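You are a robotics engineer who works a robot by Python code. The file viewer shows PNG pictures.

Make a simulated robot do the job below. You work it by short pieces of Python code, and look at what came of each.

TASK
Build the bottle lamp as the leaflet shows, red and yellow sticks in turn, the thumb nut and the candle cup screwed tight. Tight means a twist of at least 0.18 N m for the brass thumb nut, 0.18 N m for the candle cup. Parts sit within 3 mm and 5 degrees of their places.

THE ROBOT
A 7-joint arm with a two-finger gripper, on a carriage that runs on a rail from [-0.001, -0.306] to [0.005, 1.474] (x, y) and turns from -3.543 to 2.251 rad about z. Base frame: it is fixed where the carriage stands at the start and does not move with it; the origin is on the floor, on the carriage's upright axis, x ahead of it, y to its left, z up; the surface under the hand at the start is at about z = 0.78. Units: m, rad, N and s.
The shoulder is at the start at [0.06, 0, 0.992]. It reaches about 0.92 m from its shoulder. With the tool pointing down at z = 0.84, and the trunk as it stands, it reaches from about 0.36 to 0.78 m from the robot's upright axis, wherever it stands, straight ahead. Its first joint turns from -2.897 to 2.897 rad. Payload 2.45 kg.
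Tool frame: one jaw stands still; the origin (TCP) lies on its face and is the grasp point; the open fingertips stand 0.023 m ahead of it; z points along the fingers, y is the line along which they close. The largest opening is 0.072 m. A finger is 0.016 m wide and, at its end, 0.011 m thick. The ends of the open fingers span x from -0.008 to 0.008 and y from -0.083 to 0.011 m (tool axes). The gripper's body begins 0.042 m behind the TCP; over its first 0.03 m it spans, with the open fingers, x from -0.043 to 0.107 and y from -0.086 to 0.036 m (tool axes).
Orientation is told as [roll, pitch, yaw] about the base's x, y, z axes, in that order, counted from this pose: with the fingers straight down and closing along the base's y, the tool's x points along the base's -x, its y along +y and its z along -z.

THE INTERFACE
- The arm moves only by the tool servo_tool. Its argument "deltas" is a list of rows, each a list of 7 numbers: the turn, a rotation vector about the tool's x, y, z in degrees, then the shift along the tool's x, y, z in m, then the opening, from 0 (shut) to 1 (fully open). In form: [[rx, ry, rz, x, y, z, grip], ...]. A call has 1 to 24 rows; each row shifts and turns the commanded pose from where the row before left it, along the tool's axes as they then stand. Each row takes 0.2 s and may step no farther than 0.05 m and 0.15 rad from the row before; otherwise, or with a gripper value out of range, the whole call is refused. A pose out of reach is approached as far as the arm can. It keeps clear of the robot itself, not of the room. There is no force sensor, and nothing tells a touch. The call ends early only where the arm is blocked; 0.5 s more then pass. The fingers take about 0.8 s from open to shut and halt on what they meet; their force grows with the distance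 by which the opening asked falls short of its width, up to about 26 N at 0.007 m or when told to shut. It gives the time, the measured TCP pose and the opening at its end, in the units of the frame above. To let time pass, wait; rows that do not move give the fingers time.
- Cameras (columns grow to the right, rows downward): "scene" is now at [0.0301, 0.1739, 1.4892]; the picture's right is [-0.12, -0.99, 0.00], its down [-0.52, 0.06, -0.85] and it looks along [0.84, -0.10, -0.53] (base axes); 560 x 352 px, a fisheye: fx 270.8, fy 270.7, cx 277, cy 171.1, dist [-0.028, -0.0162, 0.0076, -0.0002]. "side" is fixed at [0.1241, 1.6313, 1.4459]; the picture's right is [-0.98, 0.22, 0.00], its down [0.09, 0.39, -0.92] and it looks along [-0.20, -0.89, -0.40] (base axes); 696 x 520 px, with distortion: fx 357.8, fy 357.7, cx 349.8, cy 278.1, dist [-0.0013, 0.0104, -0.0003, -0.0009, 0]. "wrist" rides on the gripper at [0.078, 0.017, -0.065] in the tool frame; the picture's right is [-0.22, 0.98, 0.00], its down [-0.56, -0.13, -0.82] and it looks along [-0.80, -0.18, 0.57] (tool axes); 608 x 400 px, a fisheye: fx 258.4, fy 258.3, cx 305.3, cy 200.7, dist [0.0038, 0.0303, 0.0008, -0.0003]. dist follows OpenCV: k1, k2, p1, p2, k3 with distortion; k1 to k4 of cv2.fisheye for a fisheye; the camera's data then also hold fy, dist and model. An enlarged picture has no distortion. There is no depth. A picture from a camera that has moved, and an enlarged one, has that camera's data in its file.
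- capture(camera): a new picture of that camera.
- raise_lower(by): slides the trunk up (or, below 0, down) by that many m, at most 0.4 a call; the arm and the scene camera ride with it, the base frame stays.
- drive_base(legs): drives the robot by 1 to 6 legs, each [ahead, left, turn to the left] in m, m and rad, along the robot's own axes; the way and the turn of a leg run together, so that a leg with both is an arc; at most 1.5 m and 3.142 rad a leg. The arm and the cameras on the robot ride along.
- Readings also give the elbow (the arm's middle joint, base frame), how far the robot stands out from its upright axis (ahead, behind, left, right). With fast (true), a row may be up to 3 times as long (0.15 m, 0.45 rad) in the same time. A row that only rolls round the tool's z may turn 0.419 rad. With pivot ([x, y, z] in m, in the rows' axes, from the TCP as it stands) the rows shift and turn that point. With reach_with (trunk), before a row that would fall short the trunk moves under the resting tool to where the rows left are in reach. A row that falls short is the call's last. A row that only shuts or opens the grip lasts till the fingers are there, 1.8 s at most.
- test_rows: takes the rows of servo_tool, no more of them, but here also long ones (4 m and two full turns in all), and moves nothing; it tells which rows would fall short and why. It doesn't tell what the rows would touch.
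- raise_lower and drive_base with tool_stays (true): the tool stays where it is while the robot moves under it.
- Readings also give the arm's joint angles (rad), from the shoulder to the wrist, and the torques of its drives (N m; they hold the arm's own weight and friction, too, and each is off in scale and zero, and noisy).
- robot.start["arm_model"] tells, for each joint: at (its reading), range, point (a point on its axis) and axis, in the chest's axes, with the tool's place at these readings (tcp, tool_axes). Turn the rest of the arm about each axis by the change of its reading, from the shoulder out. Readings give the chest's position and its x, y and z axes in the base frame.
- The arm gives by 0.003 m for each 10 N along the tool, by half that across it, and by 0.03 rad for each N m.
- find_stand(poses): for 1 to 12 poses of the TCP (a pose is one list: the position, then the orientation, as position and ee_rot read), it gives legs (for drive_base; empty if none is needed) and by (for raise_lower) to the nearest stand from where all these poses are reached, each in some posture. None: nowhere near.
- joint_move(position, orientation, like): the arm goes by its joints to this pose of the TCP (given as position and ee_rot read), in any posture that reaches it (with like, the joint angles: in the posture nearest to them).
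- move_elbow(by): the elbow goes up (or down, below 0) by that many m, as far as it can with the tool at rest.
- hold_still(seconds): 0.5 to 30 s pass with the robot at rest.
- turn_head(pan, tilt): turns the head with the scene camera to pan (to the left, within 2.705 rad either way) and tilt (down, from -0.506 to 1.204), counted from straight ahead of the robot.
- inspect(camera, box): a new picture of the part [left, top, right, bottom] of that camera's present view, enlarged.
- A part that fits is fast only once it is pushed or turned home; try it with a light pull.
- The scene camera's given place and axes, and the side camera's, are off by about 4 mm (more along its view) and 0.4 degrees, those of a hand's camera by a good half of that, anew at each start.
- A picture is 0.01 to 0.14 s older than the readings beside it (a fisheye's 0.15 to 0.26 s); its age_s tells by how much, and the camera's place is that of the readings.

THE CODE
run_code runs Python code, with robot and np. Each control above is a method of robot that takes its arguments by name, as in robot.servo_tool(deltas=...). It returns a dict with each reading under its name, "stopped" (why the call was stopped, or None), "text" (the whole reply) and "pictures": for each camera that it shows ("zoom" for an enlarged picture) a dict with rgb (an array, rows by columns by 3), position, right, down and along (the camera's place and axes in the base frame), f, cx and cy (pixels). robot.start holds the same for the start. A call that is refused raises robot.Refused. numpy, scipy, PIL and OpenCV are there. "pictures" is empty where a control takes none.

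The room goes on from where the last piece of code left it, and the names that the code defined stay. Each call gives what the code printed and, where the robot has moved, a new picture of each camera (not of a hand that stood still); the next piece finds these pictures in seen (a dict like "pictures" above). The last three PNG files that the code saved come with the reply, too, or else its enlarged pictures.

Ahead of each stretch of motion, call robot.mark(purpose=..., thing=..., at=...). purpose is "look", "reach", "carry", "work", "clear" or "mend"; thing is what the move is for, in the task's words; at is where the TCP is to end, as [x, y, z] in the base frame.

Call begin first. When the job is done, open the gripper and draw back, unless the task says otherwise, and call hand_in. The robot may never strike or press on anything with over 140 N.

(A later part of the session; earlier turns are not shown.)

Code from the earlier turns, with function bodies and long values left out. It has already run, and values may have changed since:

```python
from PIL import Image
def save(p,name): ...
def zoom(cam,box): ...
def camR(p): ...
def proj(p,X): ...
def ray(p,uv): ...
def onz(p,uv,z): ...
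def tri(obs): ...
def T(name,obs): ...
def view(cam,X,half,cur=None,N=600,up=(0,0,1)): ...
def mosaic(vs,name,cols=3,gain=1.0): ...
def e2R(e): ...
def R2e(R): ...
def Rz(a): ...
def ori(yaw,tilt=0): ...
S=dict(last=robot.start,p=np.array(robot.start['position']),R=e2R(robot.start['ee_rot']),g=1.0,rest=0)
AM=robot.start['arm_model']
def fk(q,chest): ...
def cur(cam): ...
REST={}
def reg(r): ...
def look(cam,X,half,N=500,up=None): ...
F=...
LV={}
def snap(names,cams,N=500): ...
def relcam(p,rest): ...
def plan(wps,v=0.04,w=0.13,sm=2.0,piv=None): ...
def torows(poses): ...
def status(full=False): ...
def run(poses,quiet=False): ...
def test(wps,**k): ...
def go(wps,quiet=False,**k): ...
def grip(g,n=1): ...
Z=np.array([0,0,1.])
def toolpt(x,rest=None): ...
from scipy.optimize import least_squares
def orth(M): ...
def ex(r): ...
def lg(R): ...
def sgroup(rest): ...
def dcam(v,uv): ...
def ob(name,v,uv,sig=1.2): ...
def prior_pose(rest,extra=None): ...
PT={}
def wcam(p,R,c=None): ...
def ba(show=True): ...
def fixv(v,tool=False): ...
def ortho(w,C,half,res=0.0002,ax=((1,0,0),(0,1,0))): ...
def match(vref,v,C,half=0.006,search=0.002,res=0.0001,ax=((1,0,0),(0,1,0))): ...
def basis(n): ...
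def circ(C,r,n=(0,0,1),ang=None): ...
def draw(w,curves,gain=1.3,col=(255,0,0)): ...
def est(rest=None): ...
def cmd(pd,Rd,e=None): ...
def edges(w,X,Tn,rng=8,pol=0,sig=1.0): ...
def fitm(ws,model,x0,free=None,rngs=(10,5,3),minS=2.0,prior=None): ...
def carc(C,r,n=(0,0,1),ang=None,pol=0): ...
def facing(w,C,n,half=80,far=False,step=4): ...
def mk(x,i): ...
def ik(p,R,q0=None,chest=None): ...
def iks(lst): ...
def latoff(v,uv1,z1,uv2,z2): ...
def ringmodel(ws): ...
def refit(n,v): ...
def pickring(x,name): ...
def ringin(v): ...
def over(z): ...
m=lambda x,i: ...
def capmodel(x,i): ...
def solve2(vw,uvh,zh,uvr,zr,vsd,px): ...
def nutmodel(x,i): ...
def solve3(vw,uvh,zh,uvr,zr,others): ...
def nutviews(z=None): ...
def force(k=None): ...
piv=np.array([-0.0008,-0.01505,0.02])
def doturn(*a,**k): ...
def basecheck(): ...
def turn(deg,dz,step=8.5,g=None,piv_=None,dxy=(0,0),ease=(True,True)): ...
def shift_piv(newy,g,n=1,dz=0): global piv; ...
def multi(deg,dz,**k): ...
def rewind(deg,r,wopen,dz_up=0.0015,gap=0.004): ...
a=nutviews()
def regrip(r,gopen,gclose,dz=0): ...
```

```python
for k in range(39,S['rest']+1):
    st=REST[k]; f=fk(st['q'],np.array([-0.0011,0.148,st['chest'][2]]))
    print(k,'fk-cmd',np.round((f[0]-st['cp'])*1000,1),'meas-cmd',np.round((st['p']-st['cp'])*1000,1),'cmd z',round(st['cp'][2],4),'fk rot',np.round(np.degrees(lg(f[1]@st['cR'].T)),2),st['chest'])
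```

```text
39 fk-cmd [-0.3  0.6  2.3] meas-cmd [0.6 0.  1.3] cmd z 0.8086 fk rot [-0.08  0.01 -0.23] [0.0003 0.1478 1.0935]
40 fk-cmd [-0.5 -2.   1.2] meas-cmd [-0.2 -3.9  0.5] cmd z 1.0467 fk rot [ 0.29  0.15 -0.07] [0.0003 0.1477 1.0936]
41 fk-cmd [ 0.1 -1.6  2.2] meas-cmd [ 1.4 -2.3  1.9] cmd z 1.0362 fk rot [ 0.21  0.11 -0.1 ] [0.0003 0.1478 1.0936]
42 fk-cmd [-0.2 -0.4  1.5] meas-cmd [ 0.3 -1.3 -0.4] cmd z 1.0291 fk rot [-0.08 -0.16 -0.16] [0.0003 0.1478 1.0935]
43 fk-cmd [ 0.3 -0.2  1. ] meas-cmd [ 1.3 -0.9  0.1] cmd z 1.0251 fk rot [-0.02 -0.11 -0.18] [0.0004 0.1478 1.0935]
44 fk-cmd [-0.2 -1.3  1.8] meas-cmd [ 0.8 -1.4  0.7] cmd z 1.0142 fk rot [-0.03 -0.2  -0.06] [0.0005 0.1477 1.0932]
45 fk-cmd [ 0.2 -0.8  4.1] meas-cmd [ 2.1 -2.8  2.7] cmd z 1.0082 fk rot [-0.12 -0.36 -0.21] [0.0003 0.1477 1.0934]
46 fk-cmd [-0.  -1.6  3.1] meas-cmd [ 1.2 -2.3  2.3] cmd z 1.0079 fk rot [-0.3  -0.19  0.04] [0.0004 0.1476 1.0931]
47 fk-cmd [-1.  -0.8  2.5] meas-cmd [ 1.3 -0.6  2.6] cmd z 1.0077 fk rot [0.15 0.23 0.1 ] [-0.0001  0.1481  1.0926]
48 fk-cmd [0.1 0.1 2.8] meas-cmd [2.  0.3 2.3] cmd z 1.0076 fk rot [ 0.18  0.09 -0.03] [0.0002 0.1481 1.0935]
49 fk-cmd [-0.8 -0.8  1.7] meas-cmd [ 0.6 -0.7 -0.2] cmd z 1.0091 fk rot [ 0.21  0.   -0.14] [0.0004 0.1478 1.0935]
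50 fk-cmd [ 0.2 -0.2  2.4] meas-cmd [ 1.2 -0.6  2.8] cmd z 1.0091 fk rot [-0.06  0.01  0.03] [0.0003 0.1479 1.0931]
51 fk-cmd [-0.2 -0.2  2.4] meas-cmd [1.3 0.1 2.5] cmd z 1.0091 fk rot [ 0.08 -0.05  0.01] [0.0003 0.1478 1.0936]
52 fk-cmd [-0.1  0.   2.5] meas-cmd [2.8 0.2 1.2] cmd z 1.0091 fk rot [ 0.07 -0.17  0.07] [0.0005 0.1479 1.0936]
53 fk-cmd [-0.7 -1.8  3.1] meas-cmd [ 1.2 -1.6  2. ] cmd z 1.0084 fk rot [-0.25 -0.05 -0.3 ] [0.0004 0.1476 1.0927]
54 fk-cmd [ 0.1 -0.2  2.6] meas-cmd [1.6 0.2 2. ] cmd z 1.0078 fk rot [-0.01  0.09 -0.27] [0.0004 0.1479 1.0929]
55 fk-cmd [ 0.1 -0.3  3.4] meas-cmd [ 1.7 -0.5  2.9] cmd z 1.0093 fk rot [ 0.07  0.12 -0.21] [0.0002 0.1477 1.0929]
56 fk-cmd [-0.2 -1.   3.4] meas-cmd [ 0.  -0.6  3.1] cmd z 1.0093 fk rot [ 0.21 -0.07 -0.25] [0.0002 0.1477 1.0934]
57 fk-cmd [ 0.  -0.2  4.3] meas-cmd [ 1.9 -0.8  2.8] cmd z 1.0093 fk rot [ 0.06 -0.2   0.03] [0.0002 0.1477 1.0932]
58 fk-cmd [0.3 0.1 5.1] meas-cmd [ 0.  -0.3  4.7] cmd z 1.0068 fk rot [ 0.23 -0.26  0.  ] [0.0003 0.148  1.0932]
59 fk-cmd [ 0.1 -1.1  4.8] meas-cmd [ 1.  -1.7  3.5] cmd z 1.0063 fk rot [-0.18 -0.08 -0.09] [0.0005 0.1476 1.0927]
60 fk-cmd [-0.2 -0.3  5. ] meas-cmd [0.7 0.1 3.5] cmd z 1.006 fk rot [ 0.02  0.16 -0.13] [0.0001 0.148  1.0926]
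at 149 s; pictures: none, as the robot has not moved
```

```python
doturn(-50,0.0006,ease=(True,False))
if REST[S['rest']]['tq'][6]<0.25: doturn(-34,0.0003,ease=(False,True))
mosaic(nutviews()[:2]+[look('side',[0.52,-0.215,0.81],0.08)],'a.png',gain=1.4)
```

```text
rest 61 t 151.1 pos [ 0.5122 -0.2274  1.0108] meas-cmd mm [ 0.2 -0.6  5.5] rot err deg [-0.13  0.1  -0.29] w 0.0284 stopped None
   q [0.312, 0.855, -0.653, 1.468, 0.244, 1.185, 2.238] tq [1.81, -21.69, -5.59, -6.6, 0.01, -0.25, -0.04] chest z 1.0927
rest 62 t 152.6 pos [ 0.507  -0.2217  1.0089] meas-cmd mm [ 1.3 -0.9  3.9] rot err deg [-0.1   0.18 -0.15] w 0.0284 stopped None
   q [0.225, 0.892, -0.806, 1.504, 0.361, 1.234, 2.714] tq [1.64, -21.8, -7.12, -5.57, 0.04, -0.53, 0.2] chest z 1.0933
at 153 s; pictures: scene, wrist, side, a.png
```

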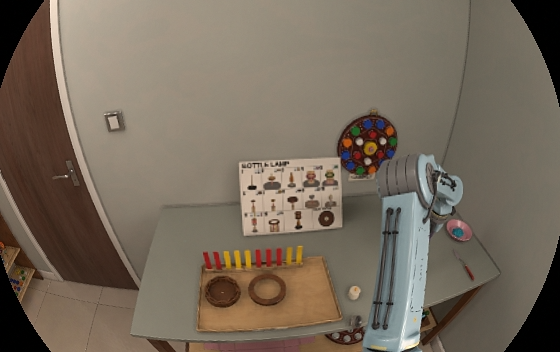

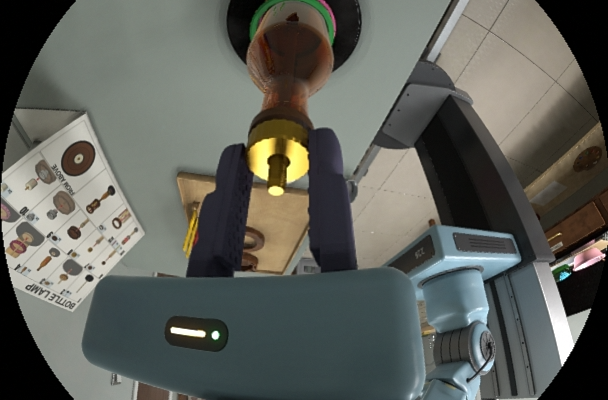

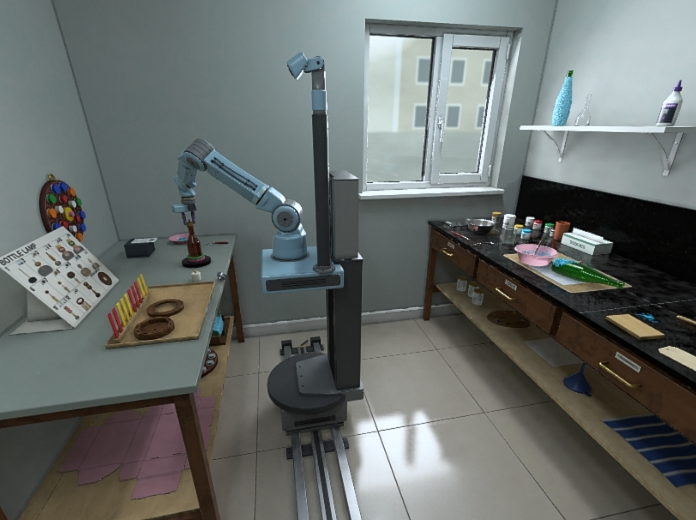

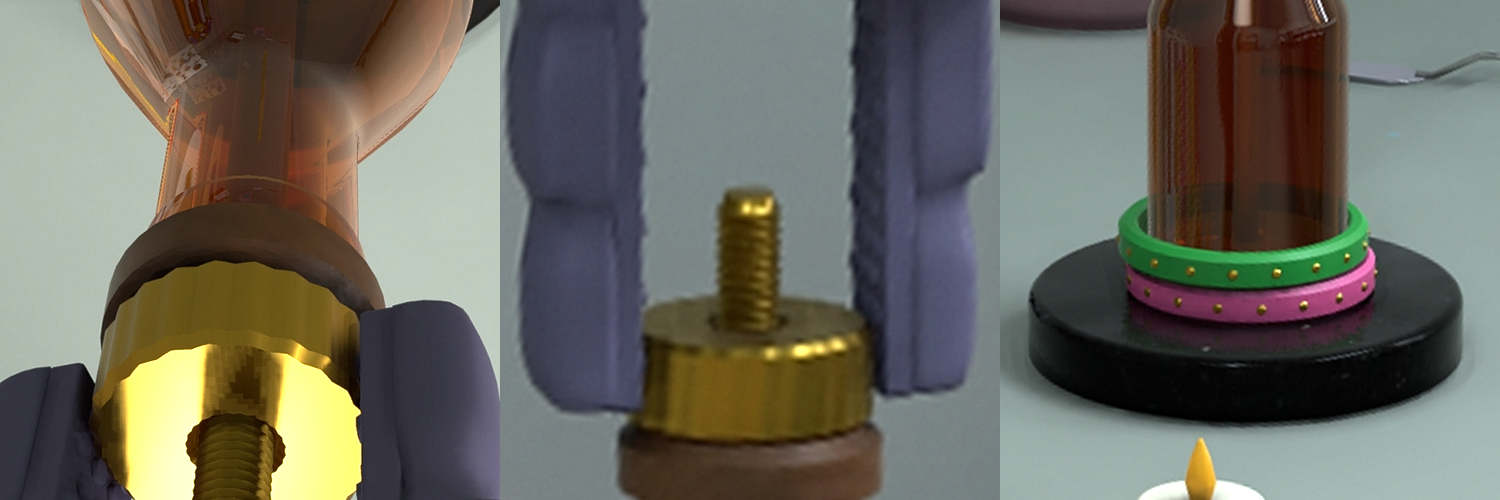

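```python
r=robot.capture(camera='side'); print(r.keys(), r['text'])
tq=[]
for i in range(4):
    r=robot.hold_still(seconds=0.5); tq.append(r['joint torques']); print(r['position'],r['ee_rot'],r['joint angles'],r['joint torques'])
print(np.mean(tq,0))
print([ (k,REST[k]['tq'][6]) for k in range(30,S['rest']+1)])
Image.fromarray(np.zeros((8,8,3),np.uint8)).save('a.png')
```

```text
dict_keys(['stopped', 'text', 'taken', 'pictures']) taken
[0.507, -0.2217, 1.0089] [0.003, 0.005, 2.024] [0.225, 0.892, -0.806, 1.504, 0.361, 1.234, 2.716] [1.7, -22.56, -7.08, -5.97, -0.03, -0.45, 0.11]
[0.507, -0.2217, 1.0089] [0.003, 0.005, 2.024] [0.225, 0.892, -0.806, 1.504, 0.361, 1.234, 2.716] [1.8, -22.08, -7.21, -6.12, 0.05, -0.53, 0.05]
[0.507, -0.2217, 1.0089] [0.003, 0.005, 2.024] [0.225, 0.892, -0.806, 1.504, 0.361, 1.234, 2.716] [1.92, -22.04, -7.19, -5.8, -0.08, -0.39, 0.07]
[0.507, -0.2217, 1.0089] [0.003, 0.005, 2.024] [0.225, 0.892, -0.806, 1.504, 0.363, 1.234, 2.716] [1.71, -22.45, -6.81, -5.33, -0.04, -0.49, 0.08]
[  1.7825 -22.2825  -7.0725  -5.805   -0.025   -0.465    0.0775]
[(30, np.float64(0.06)), (31, np.float64(0.03)), (32, np.float64(-0.02)), (33, np.float64(0.06)), (34, np.float64(0.04)), (35, np.float64(-0.02)), (36, np.float64(0.07)), (37, np.float64(-0.02)), (38, np.float64(0.04)), (39, np.float64(-0.03)), (40, np.float64(0.02)), (41, np.float64(-0.04)), (42, np.float64(0.05)), (43, np.float64(-0.04)), (44, np.float64(-0.03)), (45, np.float64(-0.03)), (46, np.float64(0.15)), (47, np.float64(0.17)), (48, np.float64(0.03)), (49, np.float64(-0.01)), (50, np.float64(0.02)), (51, np.float64(-0.02)), (52, np.float64(-0.02)), (53, np.float64(0.08)), (54, np.float64(0.07)), (55, np.float64(-0.04)), (56, np.float64(-0.03)), (57, np.float64(0.08)), (58, np.float64(0.05)),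 (59, np.float64(0.08)), (60, np.float64(0.01)), (61, np.float64(-0.04)), (62, np.float64(0.2))]
at 155 s; pictures: scene, wrist, side, a.png
```

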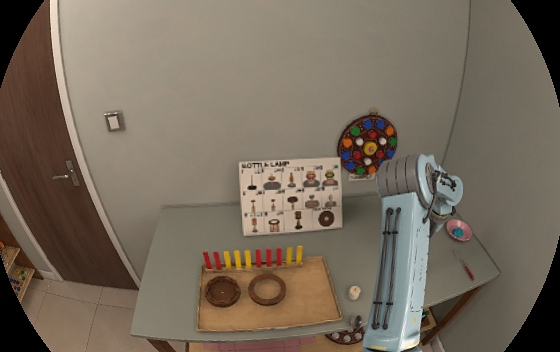

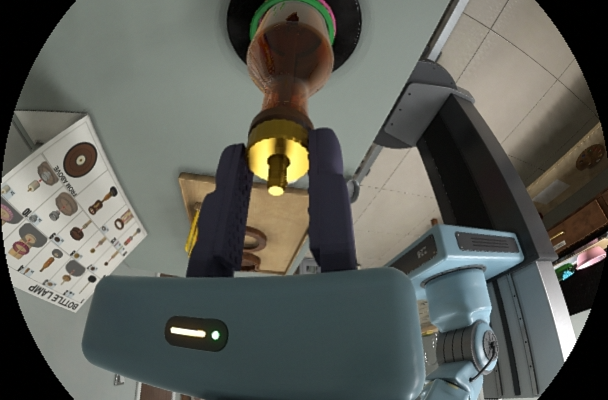

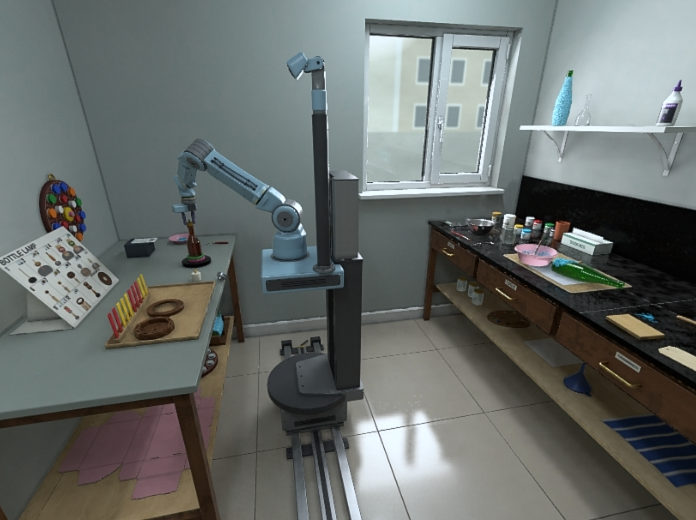

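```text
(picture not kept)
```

```python
def rewind(deg,r,wopen,gap=0.004):
    po=[(S['p'].copy(),S['R'].copy(),wopen)]; run(po+shift_piv(-r-gap,wopen),quiet=True)
    multi(deg,0)
rewind(185,0.015,0.54)
regrip(0.0146,0.48,0.2)
def twist(n=3):
    t=[S['last']['joint torques']]+[robot.hold_still(seconds=0.5)['joint torques'] for i in range(n-1)]
    m=np.mean(t,0); print('   mean torques',np.round(m,2),[x[6] for x in t]); return m[6]
sb0=look('side',[0.52,-0.215,0.81],0.08)
doturn(-25,0.0001); t=twist(2)
if t<0.2: doturn(-17,0.0); t=twist(2)
mosaic(nutviews()[:2]+[look('side',[0.52,-0.215,0.81],0.08)],'a.png',gain=1.4)
```

```text
rest 64 t 160.8 pos [ 0.5339 -0.2039  1.008 ] meas-cmd mm [-0.7 -1.   3. ] rot err deg [-0.16 -0.09  0.04] w 0.0393 stopped None
   q [0.667, 0.771, 0.049, 1.456, -0.333, 1.065, 0.136] tq [-0.28, -24.16, -1.42, -7.32, -0.01, 0.08, 0.08] chest z 1.0933
rest 65 t 161.7 pos [ 0.5303 -0.2066  1.0083] meas-cmd mm [-0.5 -1.4  3.3] rot err deg [-0.2   0.09 -0.14] w 0.0287 stopped None
   q [0.672, 0.766, 0.049, 1.464, -0.332, 1.059, 0.134] tq [-0.6, -24.52, 0.1, -7.57, 0.07, 0.04, -0.08] chest z 1.0933
rest 66 t 162.9 pos [ 0.5348 -0.2122  1.0083] meas-cmd mm [ 1.6 -1.1  3.4] rot err deg [-0.05  0.12  0.51] w 0.0279 stopped None
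   q [0.627, 0.78, -0.037, 1.436, -0.264, 1.08, 0.496] tq [1.25, -25.35, -2.32, -8.85, -0.05, 0.11, 0.21] chest z 1.0934
   mean torques [  1.37 -25.66  -2.11  -8.52  -0.19   0.02   0.2 ] [0.21, 0.18]
rest 67 t 164.4 pos [ 0.5346 -0.2176  1.0084] meas-cmd mm [ 1.3 -2.2  3.4] rot err deg [-0.22  0.24  0.21] w 0.0285 stopped None
   q [0.583, 0.789, -0.119, 1.421, -0.195, 1.091, 0.733] tq [-0.24, -24.83, -1.91, -6.82, 0.36, 0.43, 0.41] chest z 1.0934
   mean torques [ -0.41 -24.6   -1.72  -6.59   0.33   0.52   0.36] [0.41, 0.32]
at 165 s; pictures: scene, wrist, side, a.png
```

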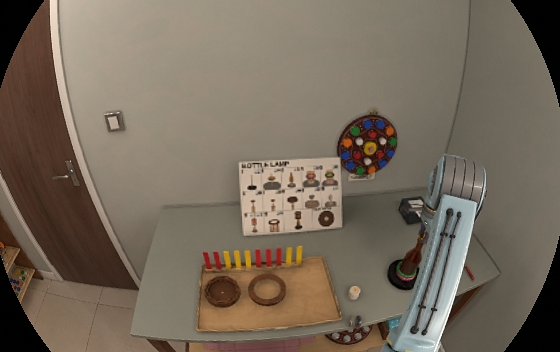

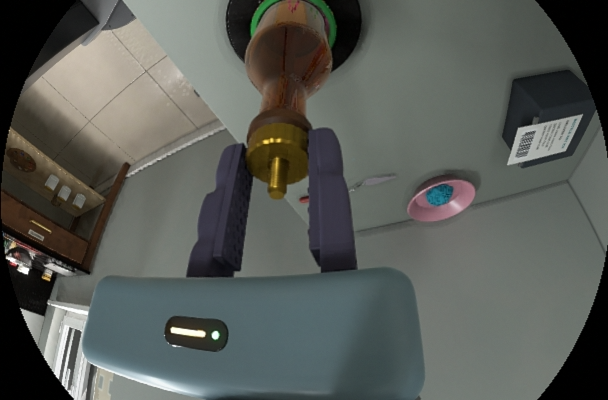

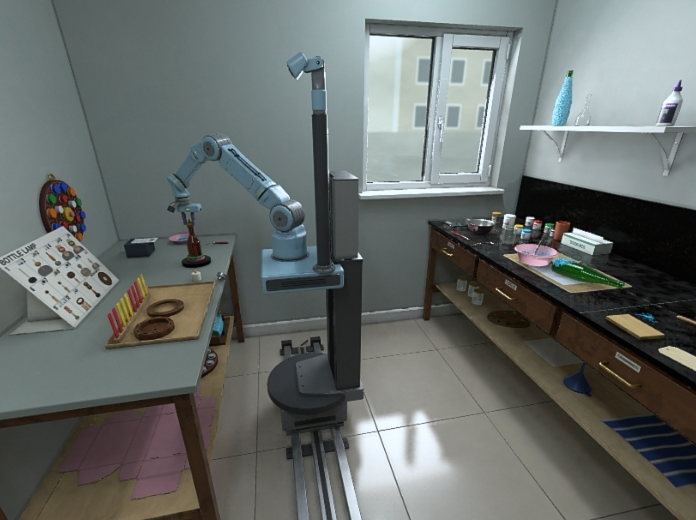

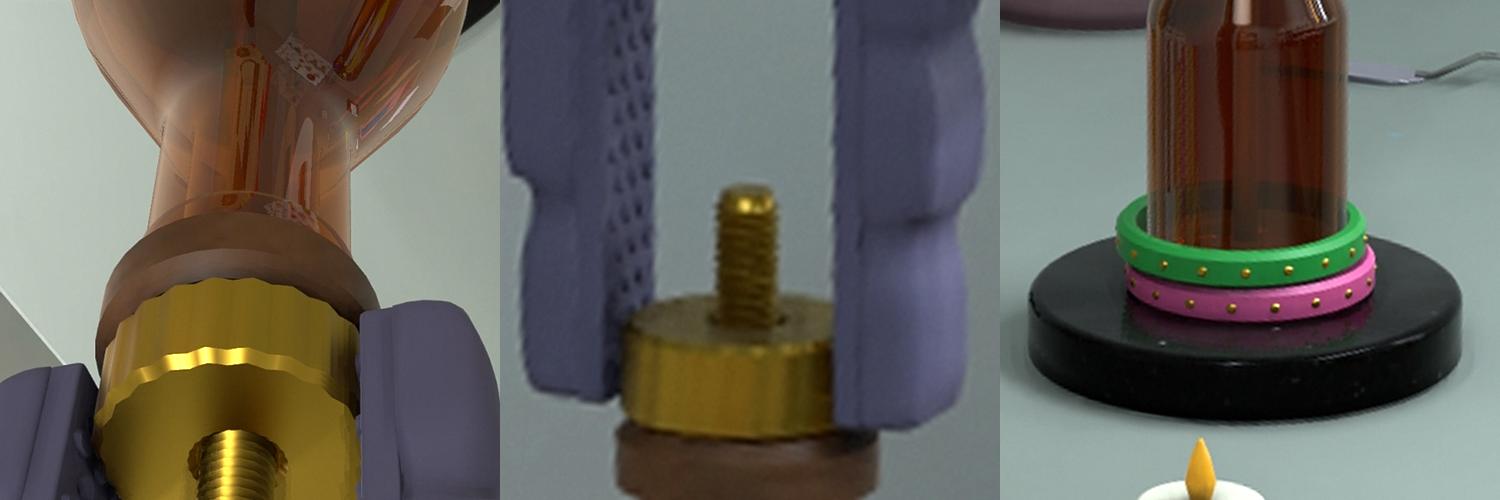

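```python
def frames(q):
    Rr=np.eye(3); t=np.zeros(3); A=[];P=[];Rs=[]
    for i in range(7):
        a=np.array(AM['axis'][i]); a=a/np.linalg.norm(a); pt=np.array(AM['point'][i])
        A.append(Rr@a); P.append(Rr@pt+t)
        Ri=ex(a*(q[i]-AM['at'][i])); t=t+Rr@(pt-Ri@pt); Rr=Rr@Ri; Rs.append(Rr)
    return np.array(A),np.array(P),Rs,Rr@np.array(AM['tcp'])+t,Rr@np.array(AM['tool_axes']).T
def regr(q):
    A,P,Rs,_,_=frames(q); Y=np.zeros((7,28+7))
    for j in range(7):
        for i in range(j+1):
            Y[i,4*j]=A[i]@np.cross(P[j]-P[i],9.81*Z)
            for c in range(3): Y[i,4*j+1+c]=A[i]@np.cross(Rs[j][:,c],9.81*Z)
    Y[:,28:]=np.eye(7); return Y
FREE=[0,1,2,3,4,6,7,8,12,18,20,21,22,23,24,26,27,28,29,30,32,33,37,38,40,41,50,51,56,57,64]
SIG=np.array([0.35,0.45,0.5,0.3,0.08,0.08,0.045])
def fitgrav():
    global TH,SC
    Ys=np.array([regr(REST[k]['q']) for k in FREE]); Tq=np.array([REST[k]['tq'] for k in FREE])
    def f(x): return np.r_[((np.einsum('nij,j->ni',Ys,x[:35])*(1+x[35:])-Tq)/SIG).ravel(),x[:28]*0.2,x[35:]/0.06]
    s=least_squares(f,np.zeros(42)); TH=s.x[:35]; SC=1+s.x[35:]
    print('rms',np.round(np.std(np.einsum('nij,j->ni',Ys,TH)*SC-Tq,0),3),'zero',np.round(TH[28:],2),'scale',np.round(SC,2))
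fitgrav()
def wrench(tq=None,k=None,pv=None,n=1):
    "force and moment that the hand puts on things, about the pivot (base axes)"
    st=REST[S['rest'] if k is None else k]; tq=st['tq'] if tq is None else np.array(tq); pv=piv if pv is None else pv
    A,P,Rs,tcp,Rt=frames(st['q']); c=tcp+Rt@pv
    J=np.c_[np.cross(A,c-P),A]; d=tq/SC-regr(st['q'])@TH
    sg=SIG*np.sqrt(0.4+0.6/n)
    M=np.vstack([J/sg[:,None],np.diag([1/15,1/15,1/30,1/0.3,1/0.3,1/2])]); w=np.linalg.lstsq(M,np.r_[d/sg,np.zeros(6)],rcond=None)[0]
    return np.round(w,2)
for k in [45,46,47,48,53,54,59,60,61,62,65,66,67]: print(k,wrench(k=k))
print(wrench([1.78,-22.28,-7.07,-5.8,-0.025,-0.465,0.0775],62,n=4),wrench([1.37,-25.66,-2.11,-8.52,-0.19,0.02,0.2],66,n=2),wrench([-0.41,-24.6,-1.72,-6.59,0.33,0.52,0.36],67,n=2))
mosaic([sb0,look('side',[0.52,-0.215,0.81],0.08),basecheck()],'a.png',gain=1.8)
```

```text
rms [0.296 0.371 0.31  0.282 0.067 0.068 0.037] zero [ 0.08  0.06 -1.16 -0.43 -0.02  0.05  0.01] scale [1.   1.01 1.   0.99 1.03 0.99 0.98]
45 [-2.28  2.31 -7.22  0.2  -0.02 -0.01]
46 [-2.69  4.34 -1.94 -0.22  0.07 -0.07]
47 [ 4.02 -3.15 -2.37  0.1   0.26 -0.1 ]
48 [-0.2  -2.69 -2.82  0.08 -0.21  0.  ]
53 [-0.8   2.24  0.85 -0.05  0.24 -0.04]
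54 [ 0.71 -2.56  2.72  0.11  0.29 -0.03]
59 [-0.87  2.42 -0.84  0.07 -0.   -0.04]
60 [ 1.06 -1.32 -1.31 -0.14 -0.09  0.01]
61 [ 0.73 -3.91 -3.57  0.4   0.03  0.08]
62 [-0.2  -3.04 -3.86 -0.12 -0.12 -0.16]
65 [ 0.99  0.71  0.75  0.05 -0.02  0.09]
66 [ 1.13 -2.77  2.55  0.36  0.18 -0.26]
67 [-0.45  1.68  0.27 -0.15 -0.13 -0.39]
[-0.59 -3.06 -2.79  0.   -0.15 -0.04] [ 0.44 -2.44  2.52  0.16  0.11 -0.24] [-0.86  2.27  0.09 -0.18 -0.11 -0.33]
at 165 s; pictures: a.png
```

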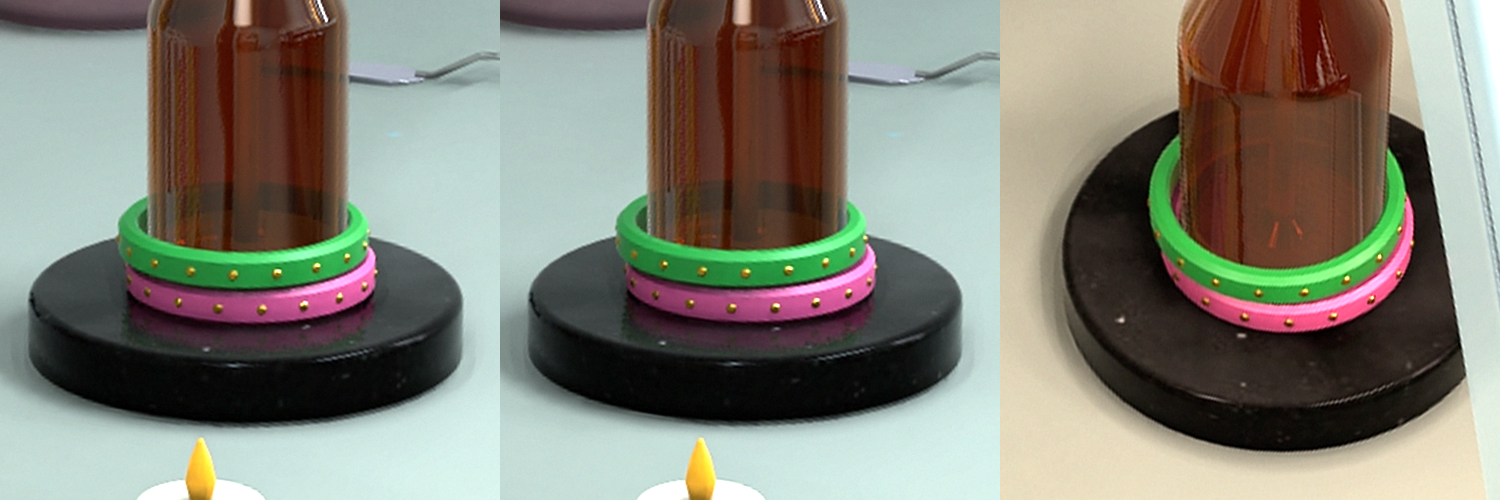

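```python
t=[robot.hold_still(seconds=0.5)['joint torques'] for i in range(5)]; print([x[6] for x in t],wrench(np.mean(t,0),n=5))
def deca(C,ap,th,z,frac=0.35,k=5):
    X=[];Tn=[]
    for i in range(10):
        a=th+i*np.pi/5; n=np.array([np.cos(a),np.sin(a),0]); t=np.array([-n[1],n[0],0])
        for s in np.linspace(-frac,frac,k)*2*ap*np.tan(np.pi/10):
            X.append(np.array([C[0],C[1],z])+ap*n+s*t); Tn.append(X[-1]+0.0005*t)
    return np.array(X),np.array(Tn)
ws=[fixv(LV['dish','wrist',r]) for r in (2,0,7)]
# corners of the outer and inner top edge picked in the view from rest 2 and 0
for (a,b) in [((251,54),(216,83)),((251,87),(221,104))]:
    X,res=tri([(ws[0],a),(ws[1],b)]); d=X-PT['dish']; print(X,res*1000,np.hypot(*d[:2]),np.degrees(np.arctan2(d[1],d[0])))
o=ortho(ws[0],[*PT['dish'][:2],0.8075],0.066,0.00013,ax=((0,-1,0),(1,0,0)))
Image.fromarray(np.clip(o*1.6,0,255).astype(np.uint8)).save('a.png'); print(PT['dish'],o.shape)
```

```text
[0.37, 0.28, 0.24, 0.16, 0.13] [-0.57  2.06  0.25 -0.01  0.05 -0.2 ]
[0.5584 0.4565 0.8552] [12.0112 12.0112] 0.01040018644041592 38.502917781781115
[0.5566 0.4549 0.8479] [9.7522 9.7522] 0.007938552114771484 37.83004188558532
[0.5503 0.45   0.79  ] (1017, 1017, 3)
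at 167 s; pictures: scene, wrist, side, a.png
```

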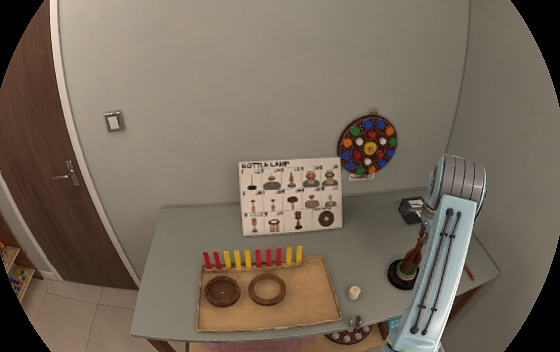

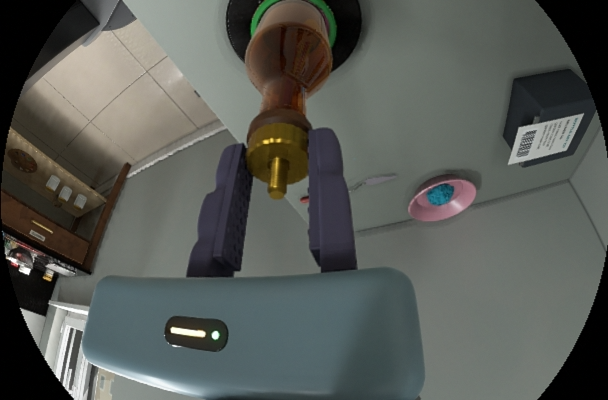

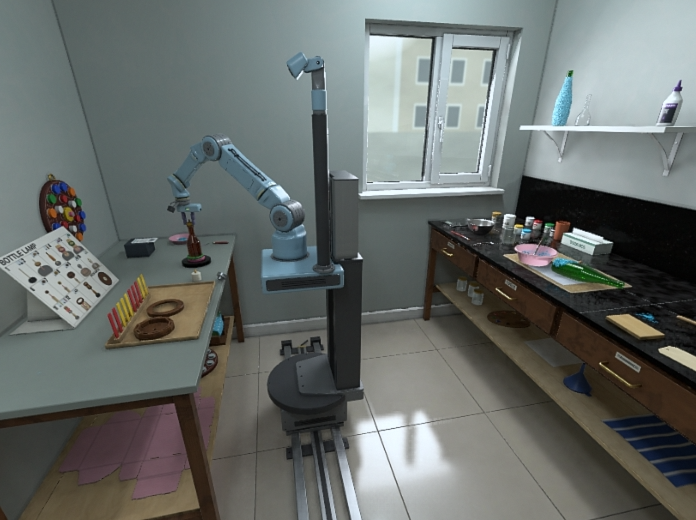

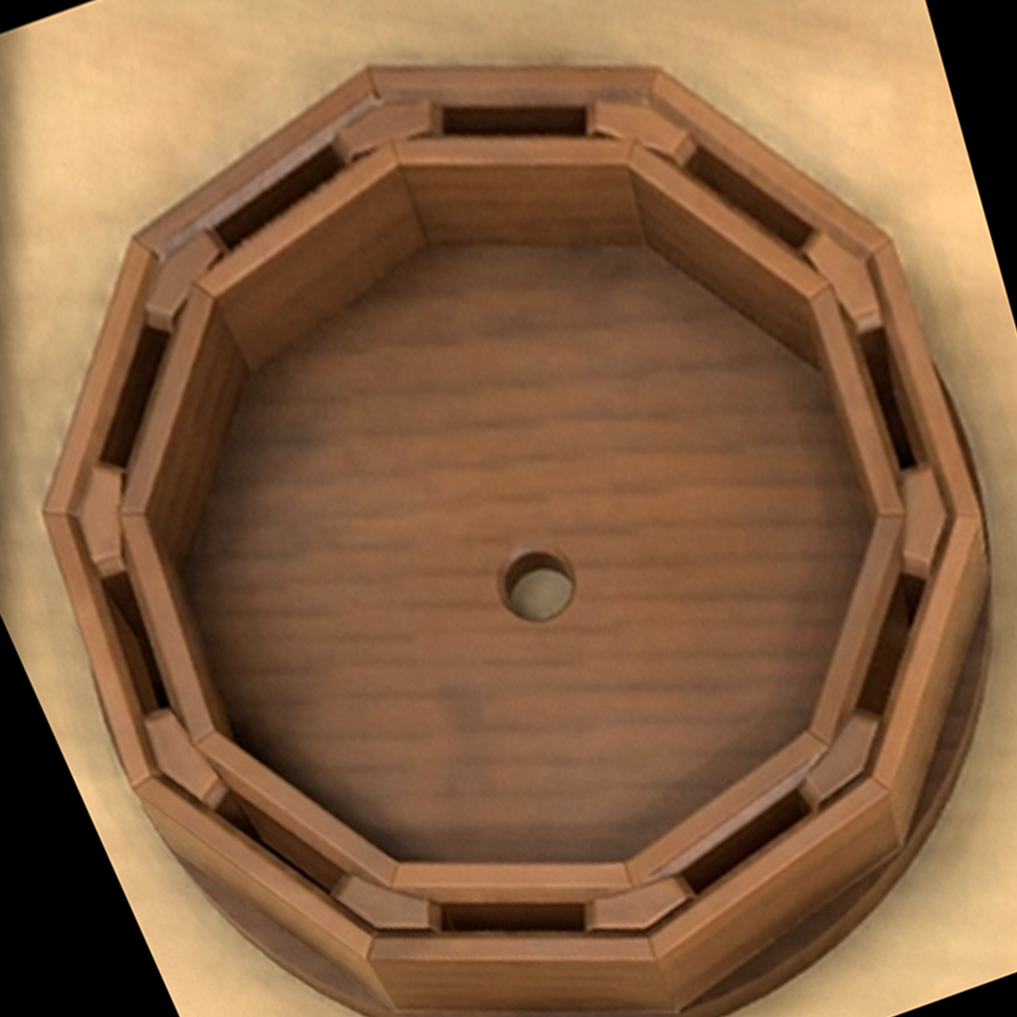

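```python
p0,R_=S['p'].copy(),S['R'].copy()
robot.mark(purpose='clear',thing='brass thumb nut',at=list(p0+0.05*Z))
p1=p0+0.004*R_[:,1]
run([(p0,R_,0.54),(p1,R_,0.54)],quiet=True)
Rd=ori(-18.2); gd=np.array([0,0.043,0.025])
pd=PT['dish']-Rd@gd
robot.mark(purpose='reach',thing='wooden dish',at=list(pd))
go([(p1+0.015*Z,R_,0.54,0.02),(p1+0.05*Z,R_,0.54),(np.array([0.52,-0.05,1.03]),ori(-75),0.45),(pd+np.array([0,-0.03,0.095]),Rd,0.33),(pd+0.04*Z,Rd,0.33,0.03)],v=0.045)
F['dish']=(PT['dish']+0.008*Z,0.07); F['dishhole']=(PT['dish'],0.015); F['rodtop']=(PT['rod']-0.012*Z,0.03); F['base']=([0.52,-0.215,0.80],0.08)
vs=snap(['dish','dishhole'],['wrist'])+snap(['rodtop','base'],['scene','side'])
w=fixv(vs[0]); mosaic([draw(w,[deca(PT['dish'],0.058,-0.003,0.8087)[0],deca(PT['dish'],0.0452,-0.003,0.8087)[0]],col=(0,0,255)),draw(fixv(vs[1]),[circ(PT['dish'],0.005)],col=(0,0,255))]+vs[2:],'a.png',gain=1.3)
```

```text
rest 69 t 173.1 pos [0.5397 0.4082 0.8574] meas-cmd mm [ 2.8 -0.9  2.4] rot err deg [-0.22 -0.11 -0.48] w 0.0244 stopped None
   q [-0.387, 0.944, 0.168, 1.681, -0.435, 0.623, 0.888] tq [0.44, -24.82, 0.3, -5.03, 0.08, 0.07, 0.07] chest z 1.0931
at 173 s; pictures: scene, wrist, side, a.png
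```

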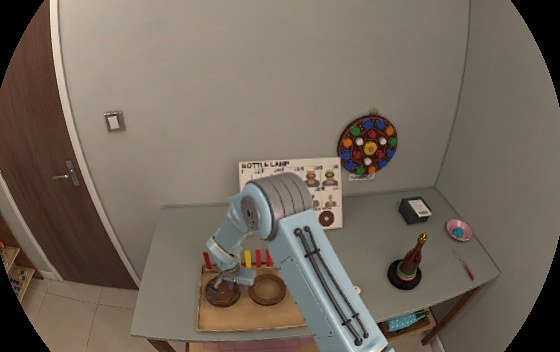

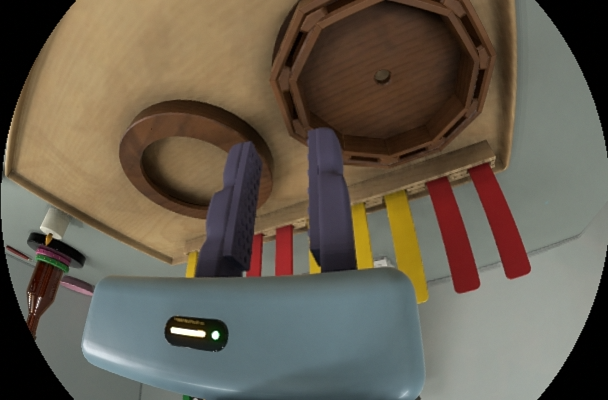

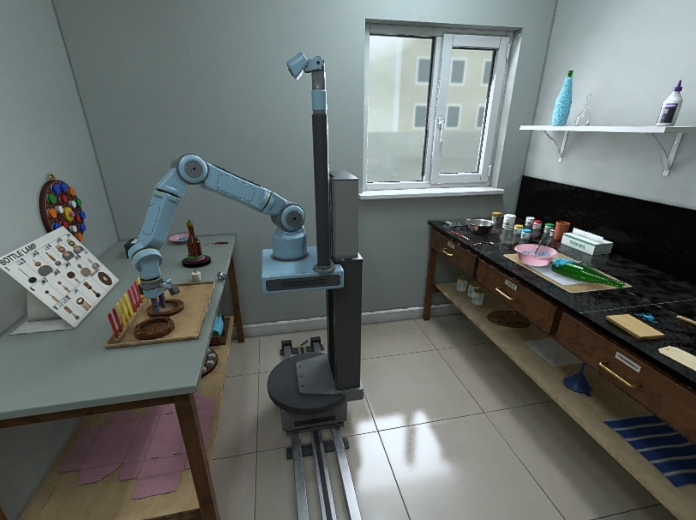

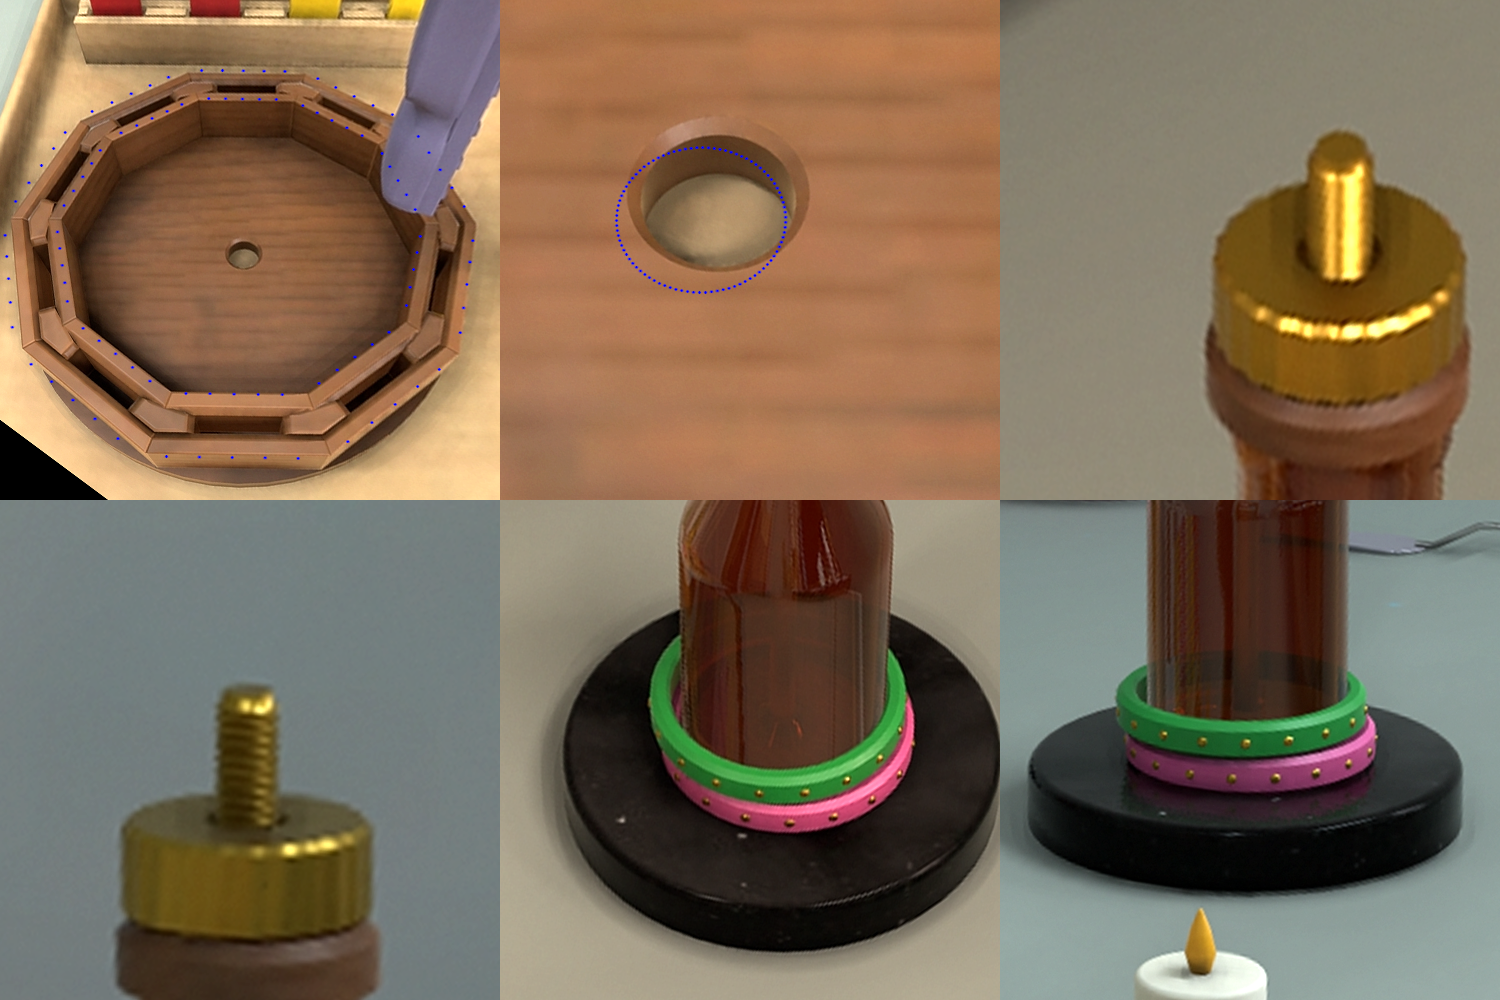

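```python
def sel(w,pair,C,far):
    X,Tn=pair; d=(X-np.array(C))[:,:2]; d/=np.linalg.norm(d,axis=1)[:,None]; v=(w['position']-X)[:,:2]
    s=(d*v).sum(1)/np.linalg.norm(w['position']-X,axis=1)
    return (s<-0.05) if far else (s>0.05)
def dishmodel(ws,x0):
    # x: cx,cy,z top,angle/10, outer apothem, inner apothem, depth to floor
    keep=[]
    for w in ws:
        keep.append((sel(w,deca(x0[:2],x0[4],x0[3]*10,x0[2]),x0[:3],True),sel(w,deca(x0[:2],x0[5],x0[3]*10,x0[2]),x0[:3],False)))
    def m(x,i):
        a=deca(x[:2],x[4],x[3]*10,x[2]); b=deca(x[:2],x[5],x[3]*10,x[2]); ka,kb=keep[i]
        return [(a[0][ka],a[1][ka]),(b[0][kb],b[1][kb]),(b[0][~kb],b[1][~kb]),(a[0][~ka],a[1][~ka]),carc([x[0],x[1],x[2]-x[6]],0.0053,Z,np.arange(0,360,15.))]
    return m
ws=[fixv(LV['dish','wrist',r]) for r in (2,0,7)]
x0=np.array([0.5503,0.45,0.8085,-0.0003,0.058,0.0452,0.0185]); m=dishmodel(ws,x0)
xd,e,c=fitm(ws,m,x0,free=[0,1,2,3,4,5],rngs=(5,3,2)); print(xd,e,c)
ob('dish',vs[1],(218,193),2)
w=fixv(vs[0]); hole=onz(fixv(vs[1]),(218,193),0.79)[0]; print(hole)
best=[]
for dz in (0,-0.001,-0.002,-0.003,-0.004):
    x1=xd.copy(); x1[:2]=onz(fixv(vs[1]),(218,193),0.79+dz)[0][:2]; x1[2]+=dz
    m1=dishmodel([w],x1); x1,e,c=fitm([w],m1,x1,free=[0,1,2,3],rngs=(4,3,2)); print(dz,x1[:4],e,c); best.append((e,x1))
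x1=min(best,key=lambda t:t[0])[1]
mosaic([draw(ws[0],[c[0] for c in m(xd,0)],col=(0,0,255)),draw(ws[1],[c[0] for c in m(xd,1)],col=(0,0,255)),draw(w,[c[0] for c in m1(x1,0)],col=(0,0,255))],'a.png')
```

```text
[ 0.5492  0.4494  0.8082 -0.0003  0.0581  0.0454  0.0185] 0.4447863384481809 231
[0.5521 0.449  0.79  ]
0 [0.5512 0.4489 0.807  0.    ] 0.3351632830801413 104
-0.001 [ 0.5512  0.4489  0.807  -0.    ] 0.325292647068488 104
-0.002 [0.5512 0.4489 0.807  0.    ] 0.32377428504178274 105
-0.003 [ 0.5546  0.4492  0.8042 -0.0001] 0.4675427406632216 71
-0.004 [0.5546 0.4491 0.8041 0.0001] 0.5755668648066088 75
at 173 s; pictures: a.png
```

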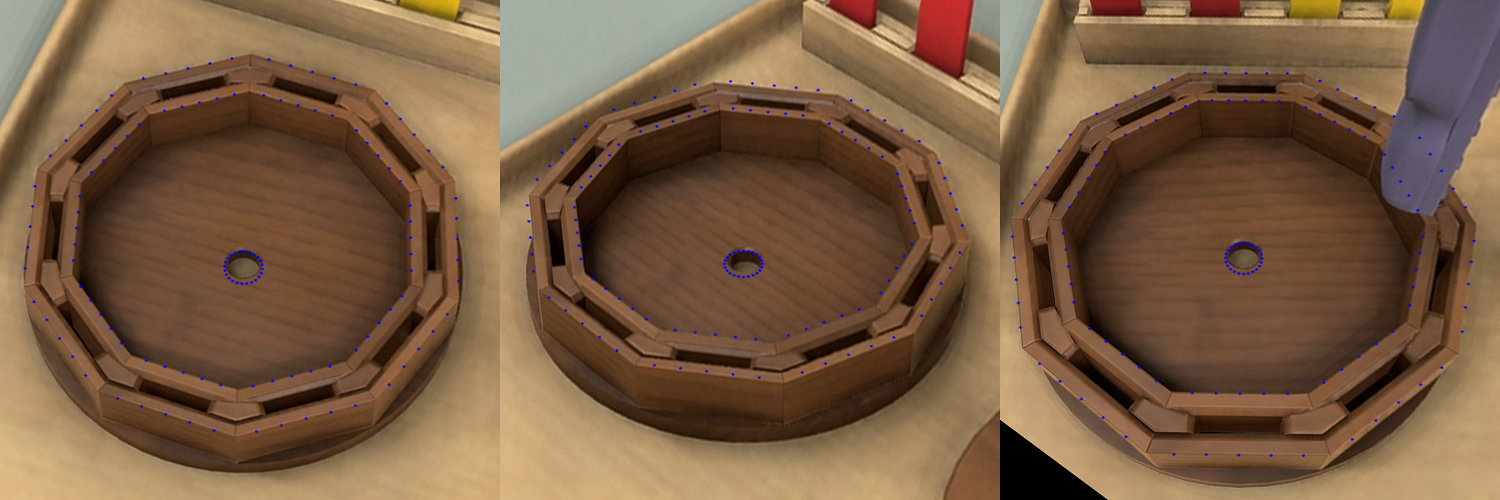

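```python
RO,RI=0.058/np.cos(np.pi/10),0.0457/np.cos(np.pi/10)
def dishpts(x,spec):
    return np.array([[x[0]+r*np.cos(x[3]*10+np.radians(a)),x[1]+r*np.sin(x[3]*10+np.radians(a)),x[2]-d] for r,a,d in spec])
spec=[(RO,a,0) for a in (18,-18,54,90,126,162,198,234,270)]+[(RI,a,0) for a in (18,-18,54,90,126,162,198,234)]+[(0,0,0.016)]
uv=np.array([(190,72),(302,73),(80,119),(10,219),(22,343),(148,451),(328,452),(461,351),(476,222),(200,97),(293,98),(107,139),(49,222),(63,322),(170,393),(315,394),(421,327),(243.5,253)])
s=least_squares(lambda x:(proj(w,dishpts(x,spec))-uv).ravel(),[0.551,0.449,0.806,0],x_scale=0.001); print(s.x,np.abs(s.fun).mean(),np.round(s.fun,1))
DX=s.x.copy()
```

```text
[0.5507 0.4488 0.8084 0.0002] 2.904502445959536 [ -3.7  -2.    2.8  -2.1  -2.1   0.2  -1.8  -1.2  -1.8   6.   -2.6   3.5   4.6   4.1   0.6   1.6   2.1  -0.5  -3.5  -0.    0.7  -0.3   2.4  -0.6
   9.   -3.8  10.2  -3.8   0.5   1.   -5.5   1.2 -11.5  -6.1  -0.1  -0.9]
at 173 s; pictures: none, as the robot has not moved
```

```python
gd=np.array([0,0.0432,0.0255])
pc,Rc=cmd(np.array([0.5521,0.449,0.7895])-Rd@gd,Rd)
po=plan([(pc+0.015*Z,Rc,0.33,0.018),(pc,Rc,0.31,0.008)])
p1=pc-0.0015*Rc[:,1]
po+=[(p1,Rc,0.24),(p1,Rc,0.0),(p1,Rc,0.0)]
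run(po); print(wrench(pv=np.zeros(3)))
robot.mark(purpose='carry',thing='wooden dish',at=[0.51,-0.26,1.03])
go([(p1+0.045*Z,Rc,None)],v=0.018)
C=toolpt([0,0.0457,0.02])
vs=[look('wrist',C,0.07,N=700),look('side',C,0.08,N=700)]; VD=vs[0]
mosaic(vs,'a.png',cols=2,gain=1.4)
```

```text
rest 70 t 175.2 pos [0.5371 0.4058 0.8155] meas-cmd mm [ 2.2 -1.9  3.7] rot err deg [ 0.09  0.24 -0.29] w 0.0121 stopped None
   q [-0.389, 1.028, 0.159, 1.665, -0.422, 0.548, 0.899] tq [0.77, -24.55, 0.3, -4.84, 0.04, 0.22, -0.01] chest z 1.0931
[ 0.74 -0.63 -0.09  0.13  0.23  0.01]
rest 71 t 176.6 pos [0.5377 0.4077 0.86  ] meas-cmd mm [2.8 0.  3.2] rot err deg [ 0.09  0.24 -0.29] w 0.0121 stopped None
   q [-0.377, 0.941, 0.175, 1.686, -0.421, 0.627, 0.86] tq [-0.25, -24.23, 0.43, -5.33, -0.03, -0.01, 0.04] chest z 1.0931
at 177 s; pictures: scene, wrist, side, a.png
```

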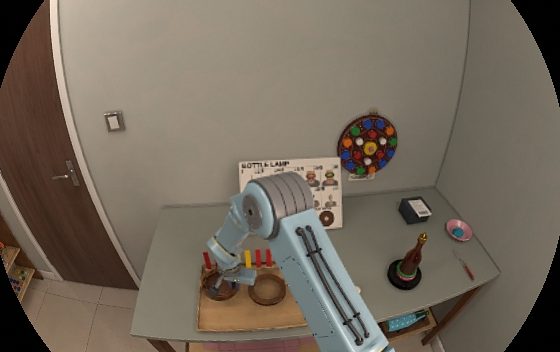

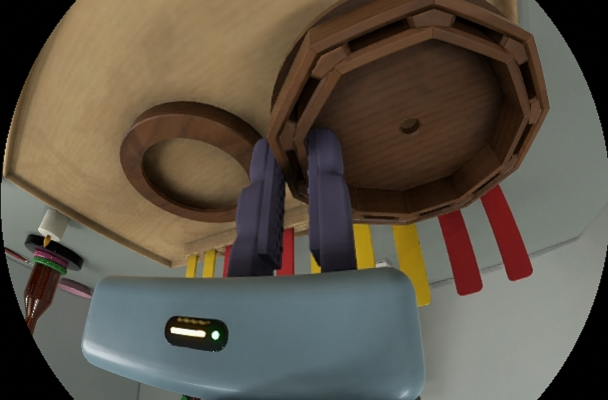

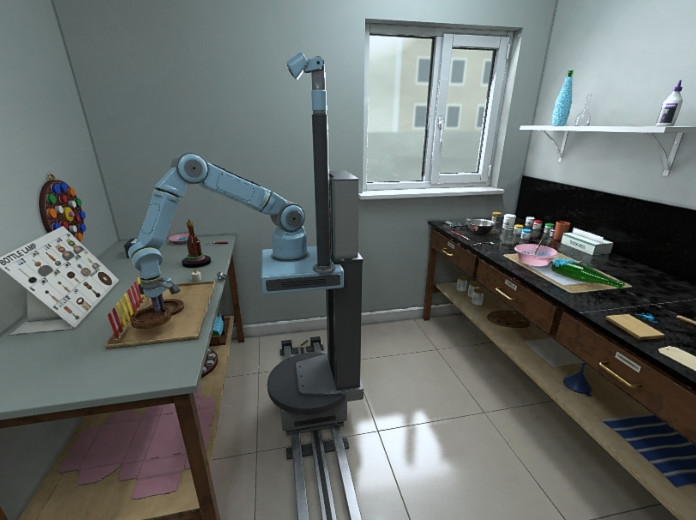

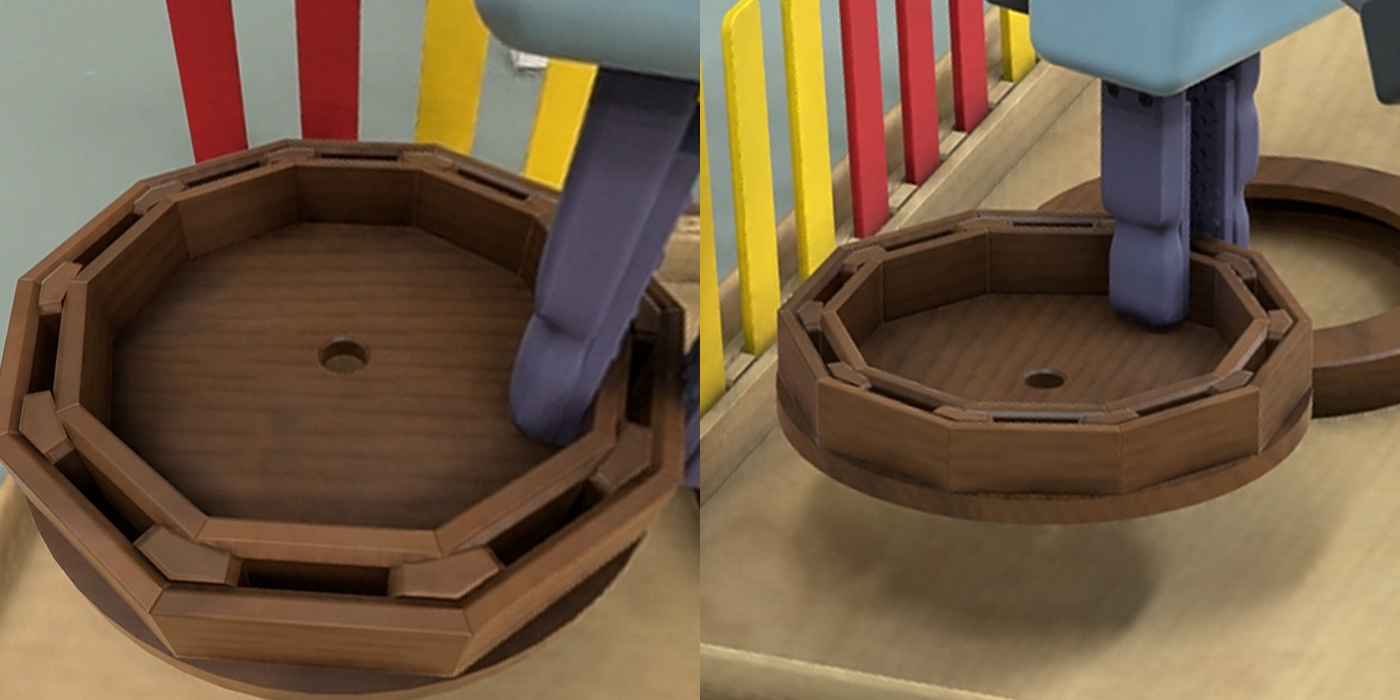

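```python
w=fixv(VD,tool=True)
def dpts(x,spec):
    Rm=ex(np.array(x[3:6])*10)@Rd.T
    return np.array([x[:3]+Rm@[(r*x[6])*np.cos(np.radians(a)),(r*x[6])*np.sin(np.radians(a)),h*x[7]] for r,a,h in spec])
spec=[(1,a,1) for a in (18,-18,54,90,126,162,198,234)]+[(0,0,0)]+[(1,a,0) for a in (18,-18,54,90)]
uv=np.array([(300,166),(420,170),(178,203),(88,284),(80,404),(207,517),(437,530),(597,430),(344,355),(300,222),(416,225),(189,259),(112,345)])
s=least_squares(lambda x:np.r_[(proj(w,dpts(x,spec))-uv).ravel(),(x[6]-RI)/0.0001],[0,0.0457,0.025,0,0,0,RI,0.016],x_scale=0.001,loss='soft_l1'); print(s.x,np.round(s.fun,1),np.degrees(s.x[3:6]*10))
hd=s.x[:3].copy()
```

```text
[0.0004 0.0451 0.0244 0.0013 0.0001 0.0001 0.0481 0.0156] [-4.1  0.2  1.4 -0.  -1.3 -0.1  0.1 -0.3 -1.2  0.2  1.1  0.3 -0.3  0.4 -0.6 -0.4  1.8 -1.9 -0.1  0.1  0.2  1.1  1.5  1.3  0.1 -2.3  0. ] [0.76   0.0424 0.0741]
at 177 s; pictures: none, as the robot has not moved
```

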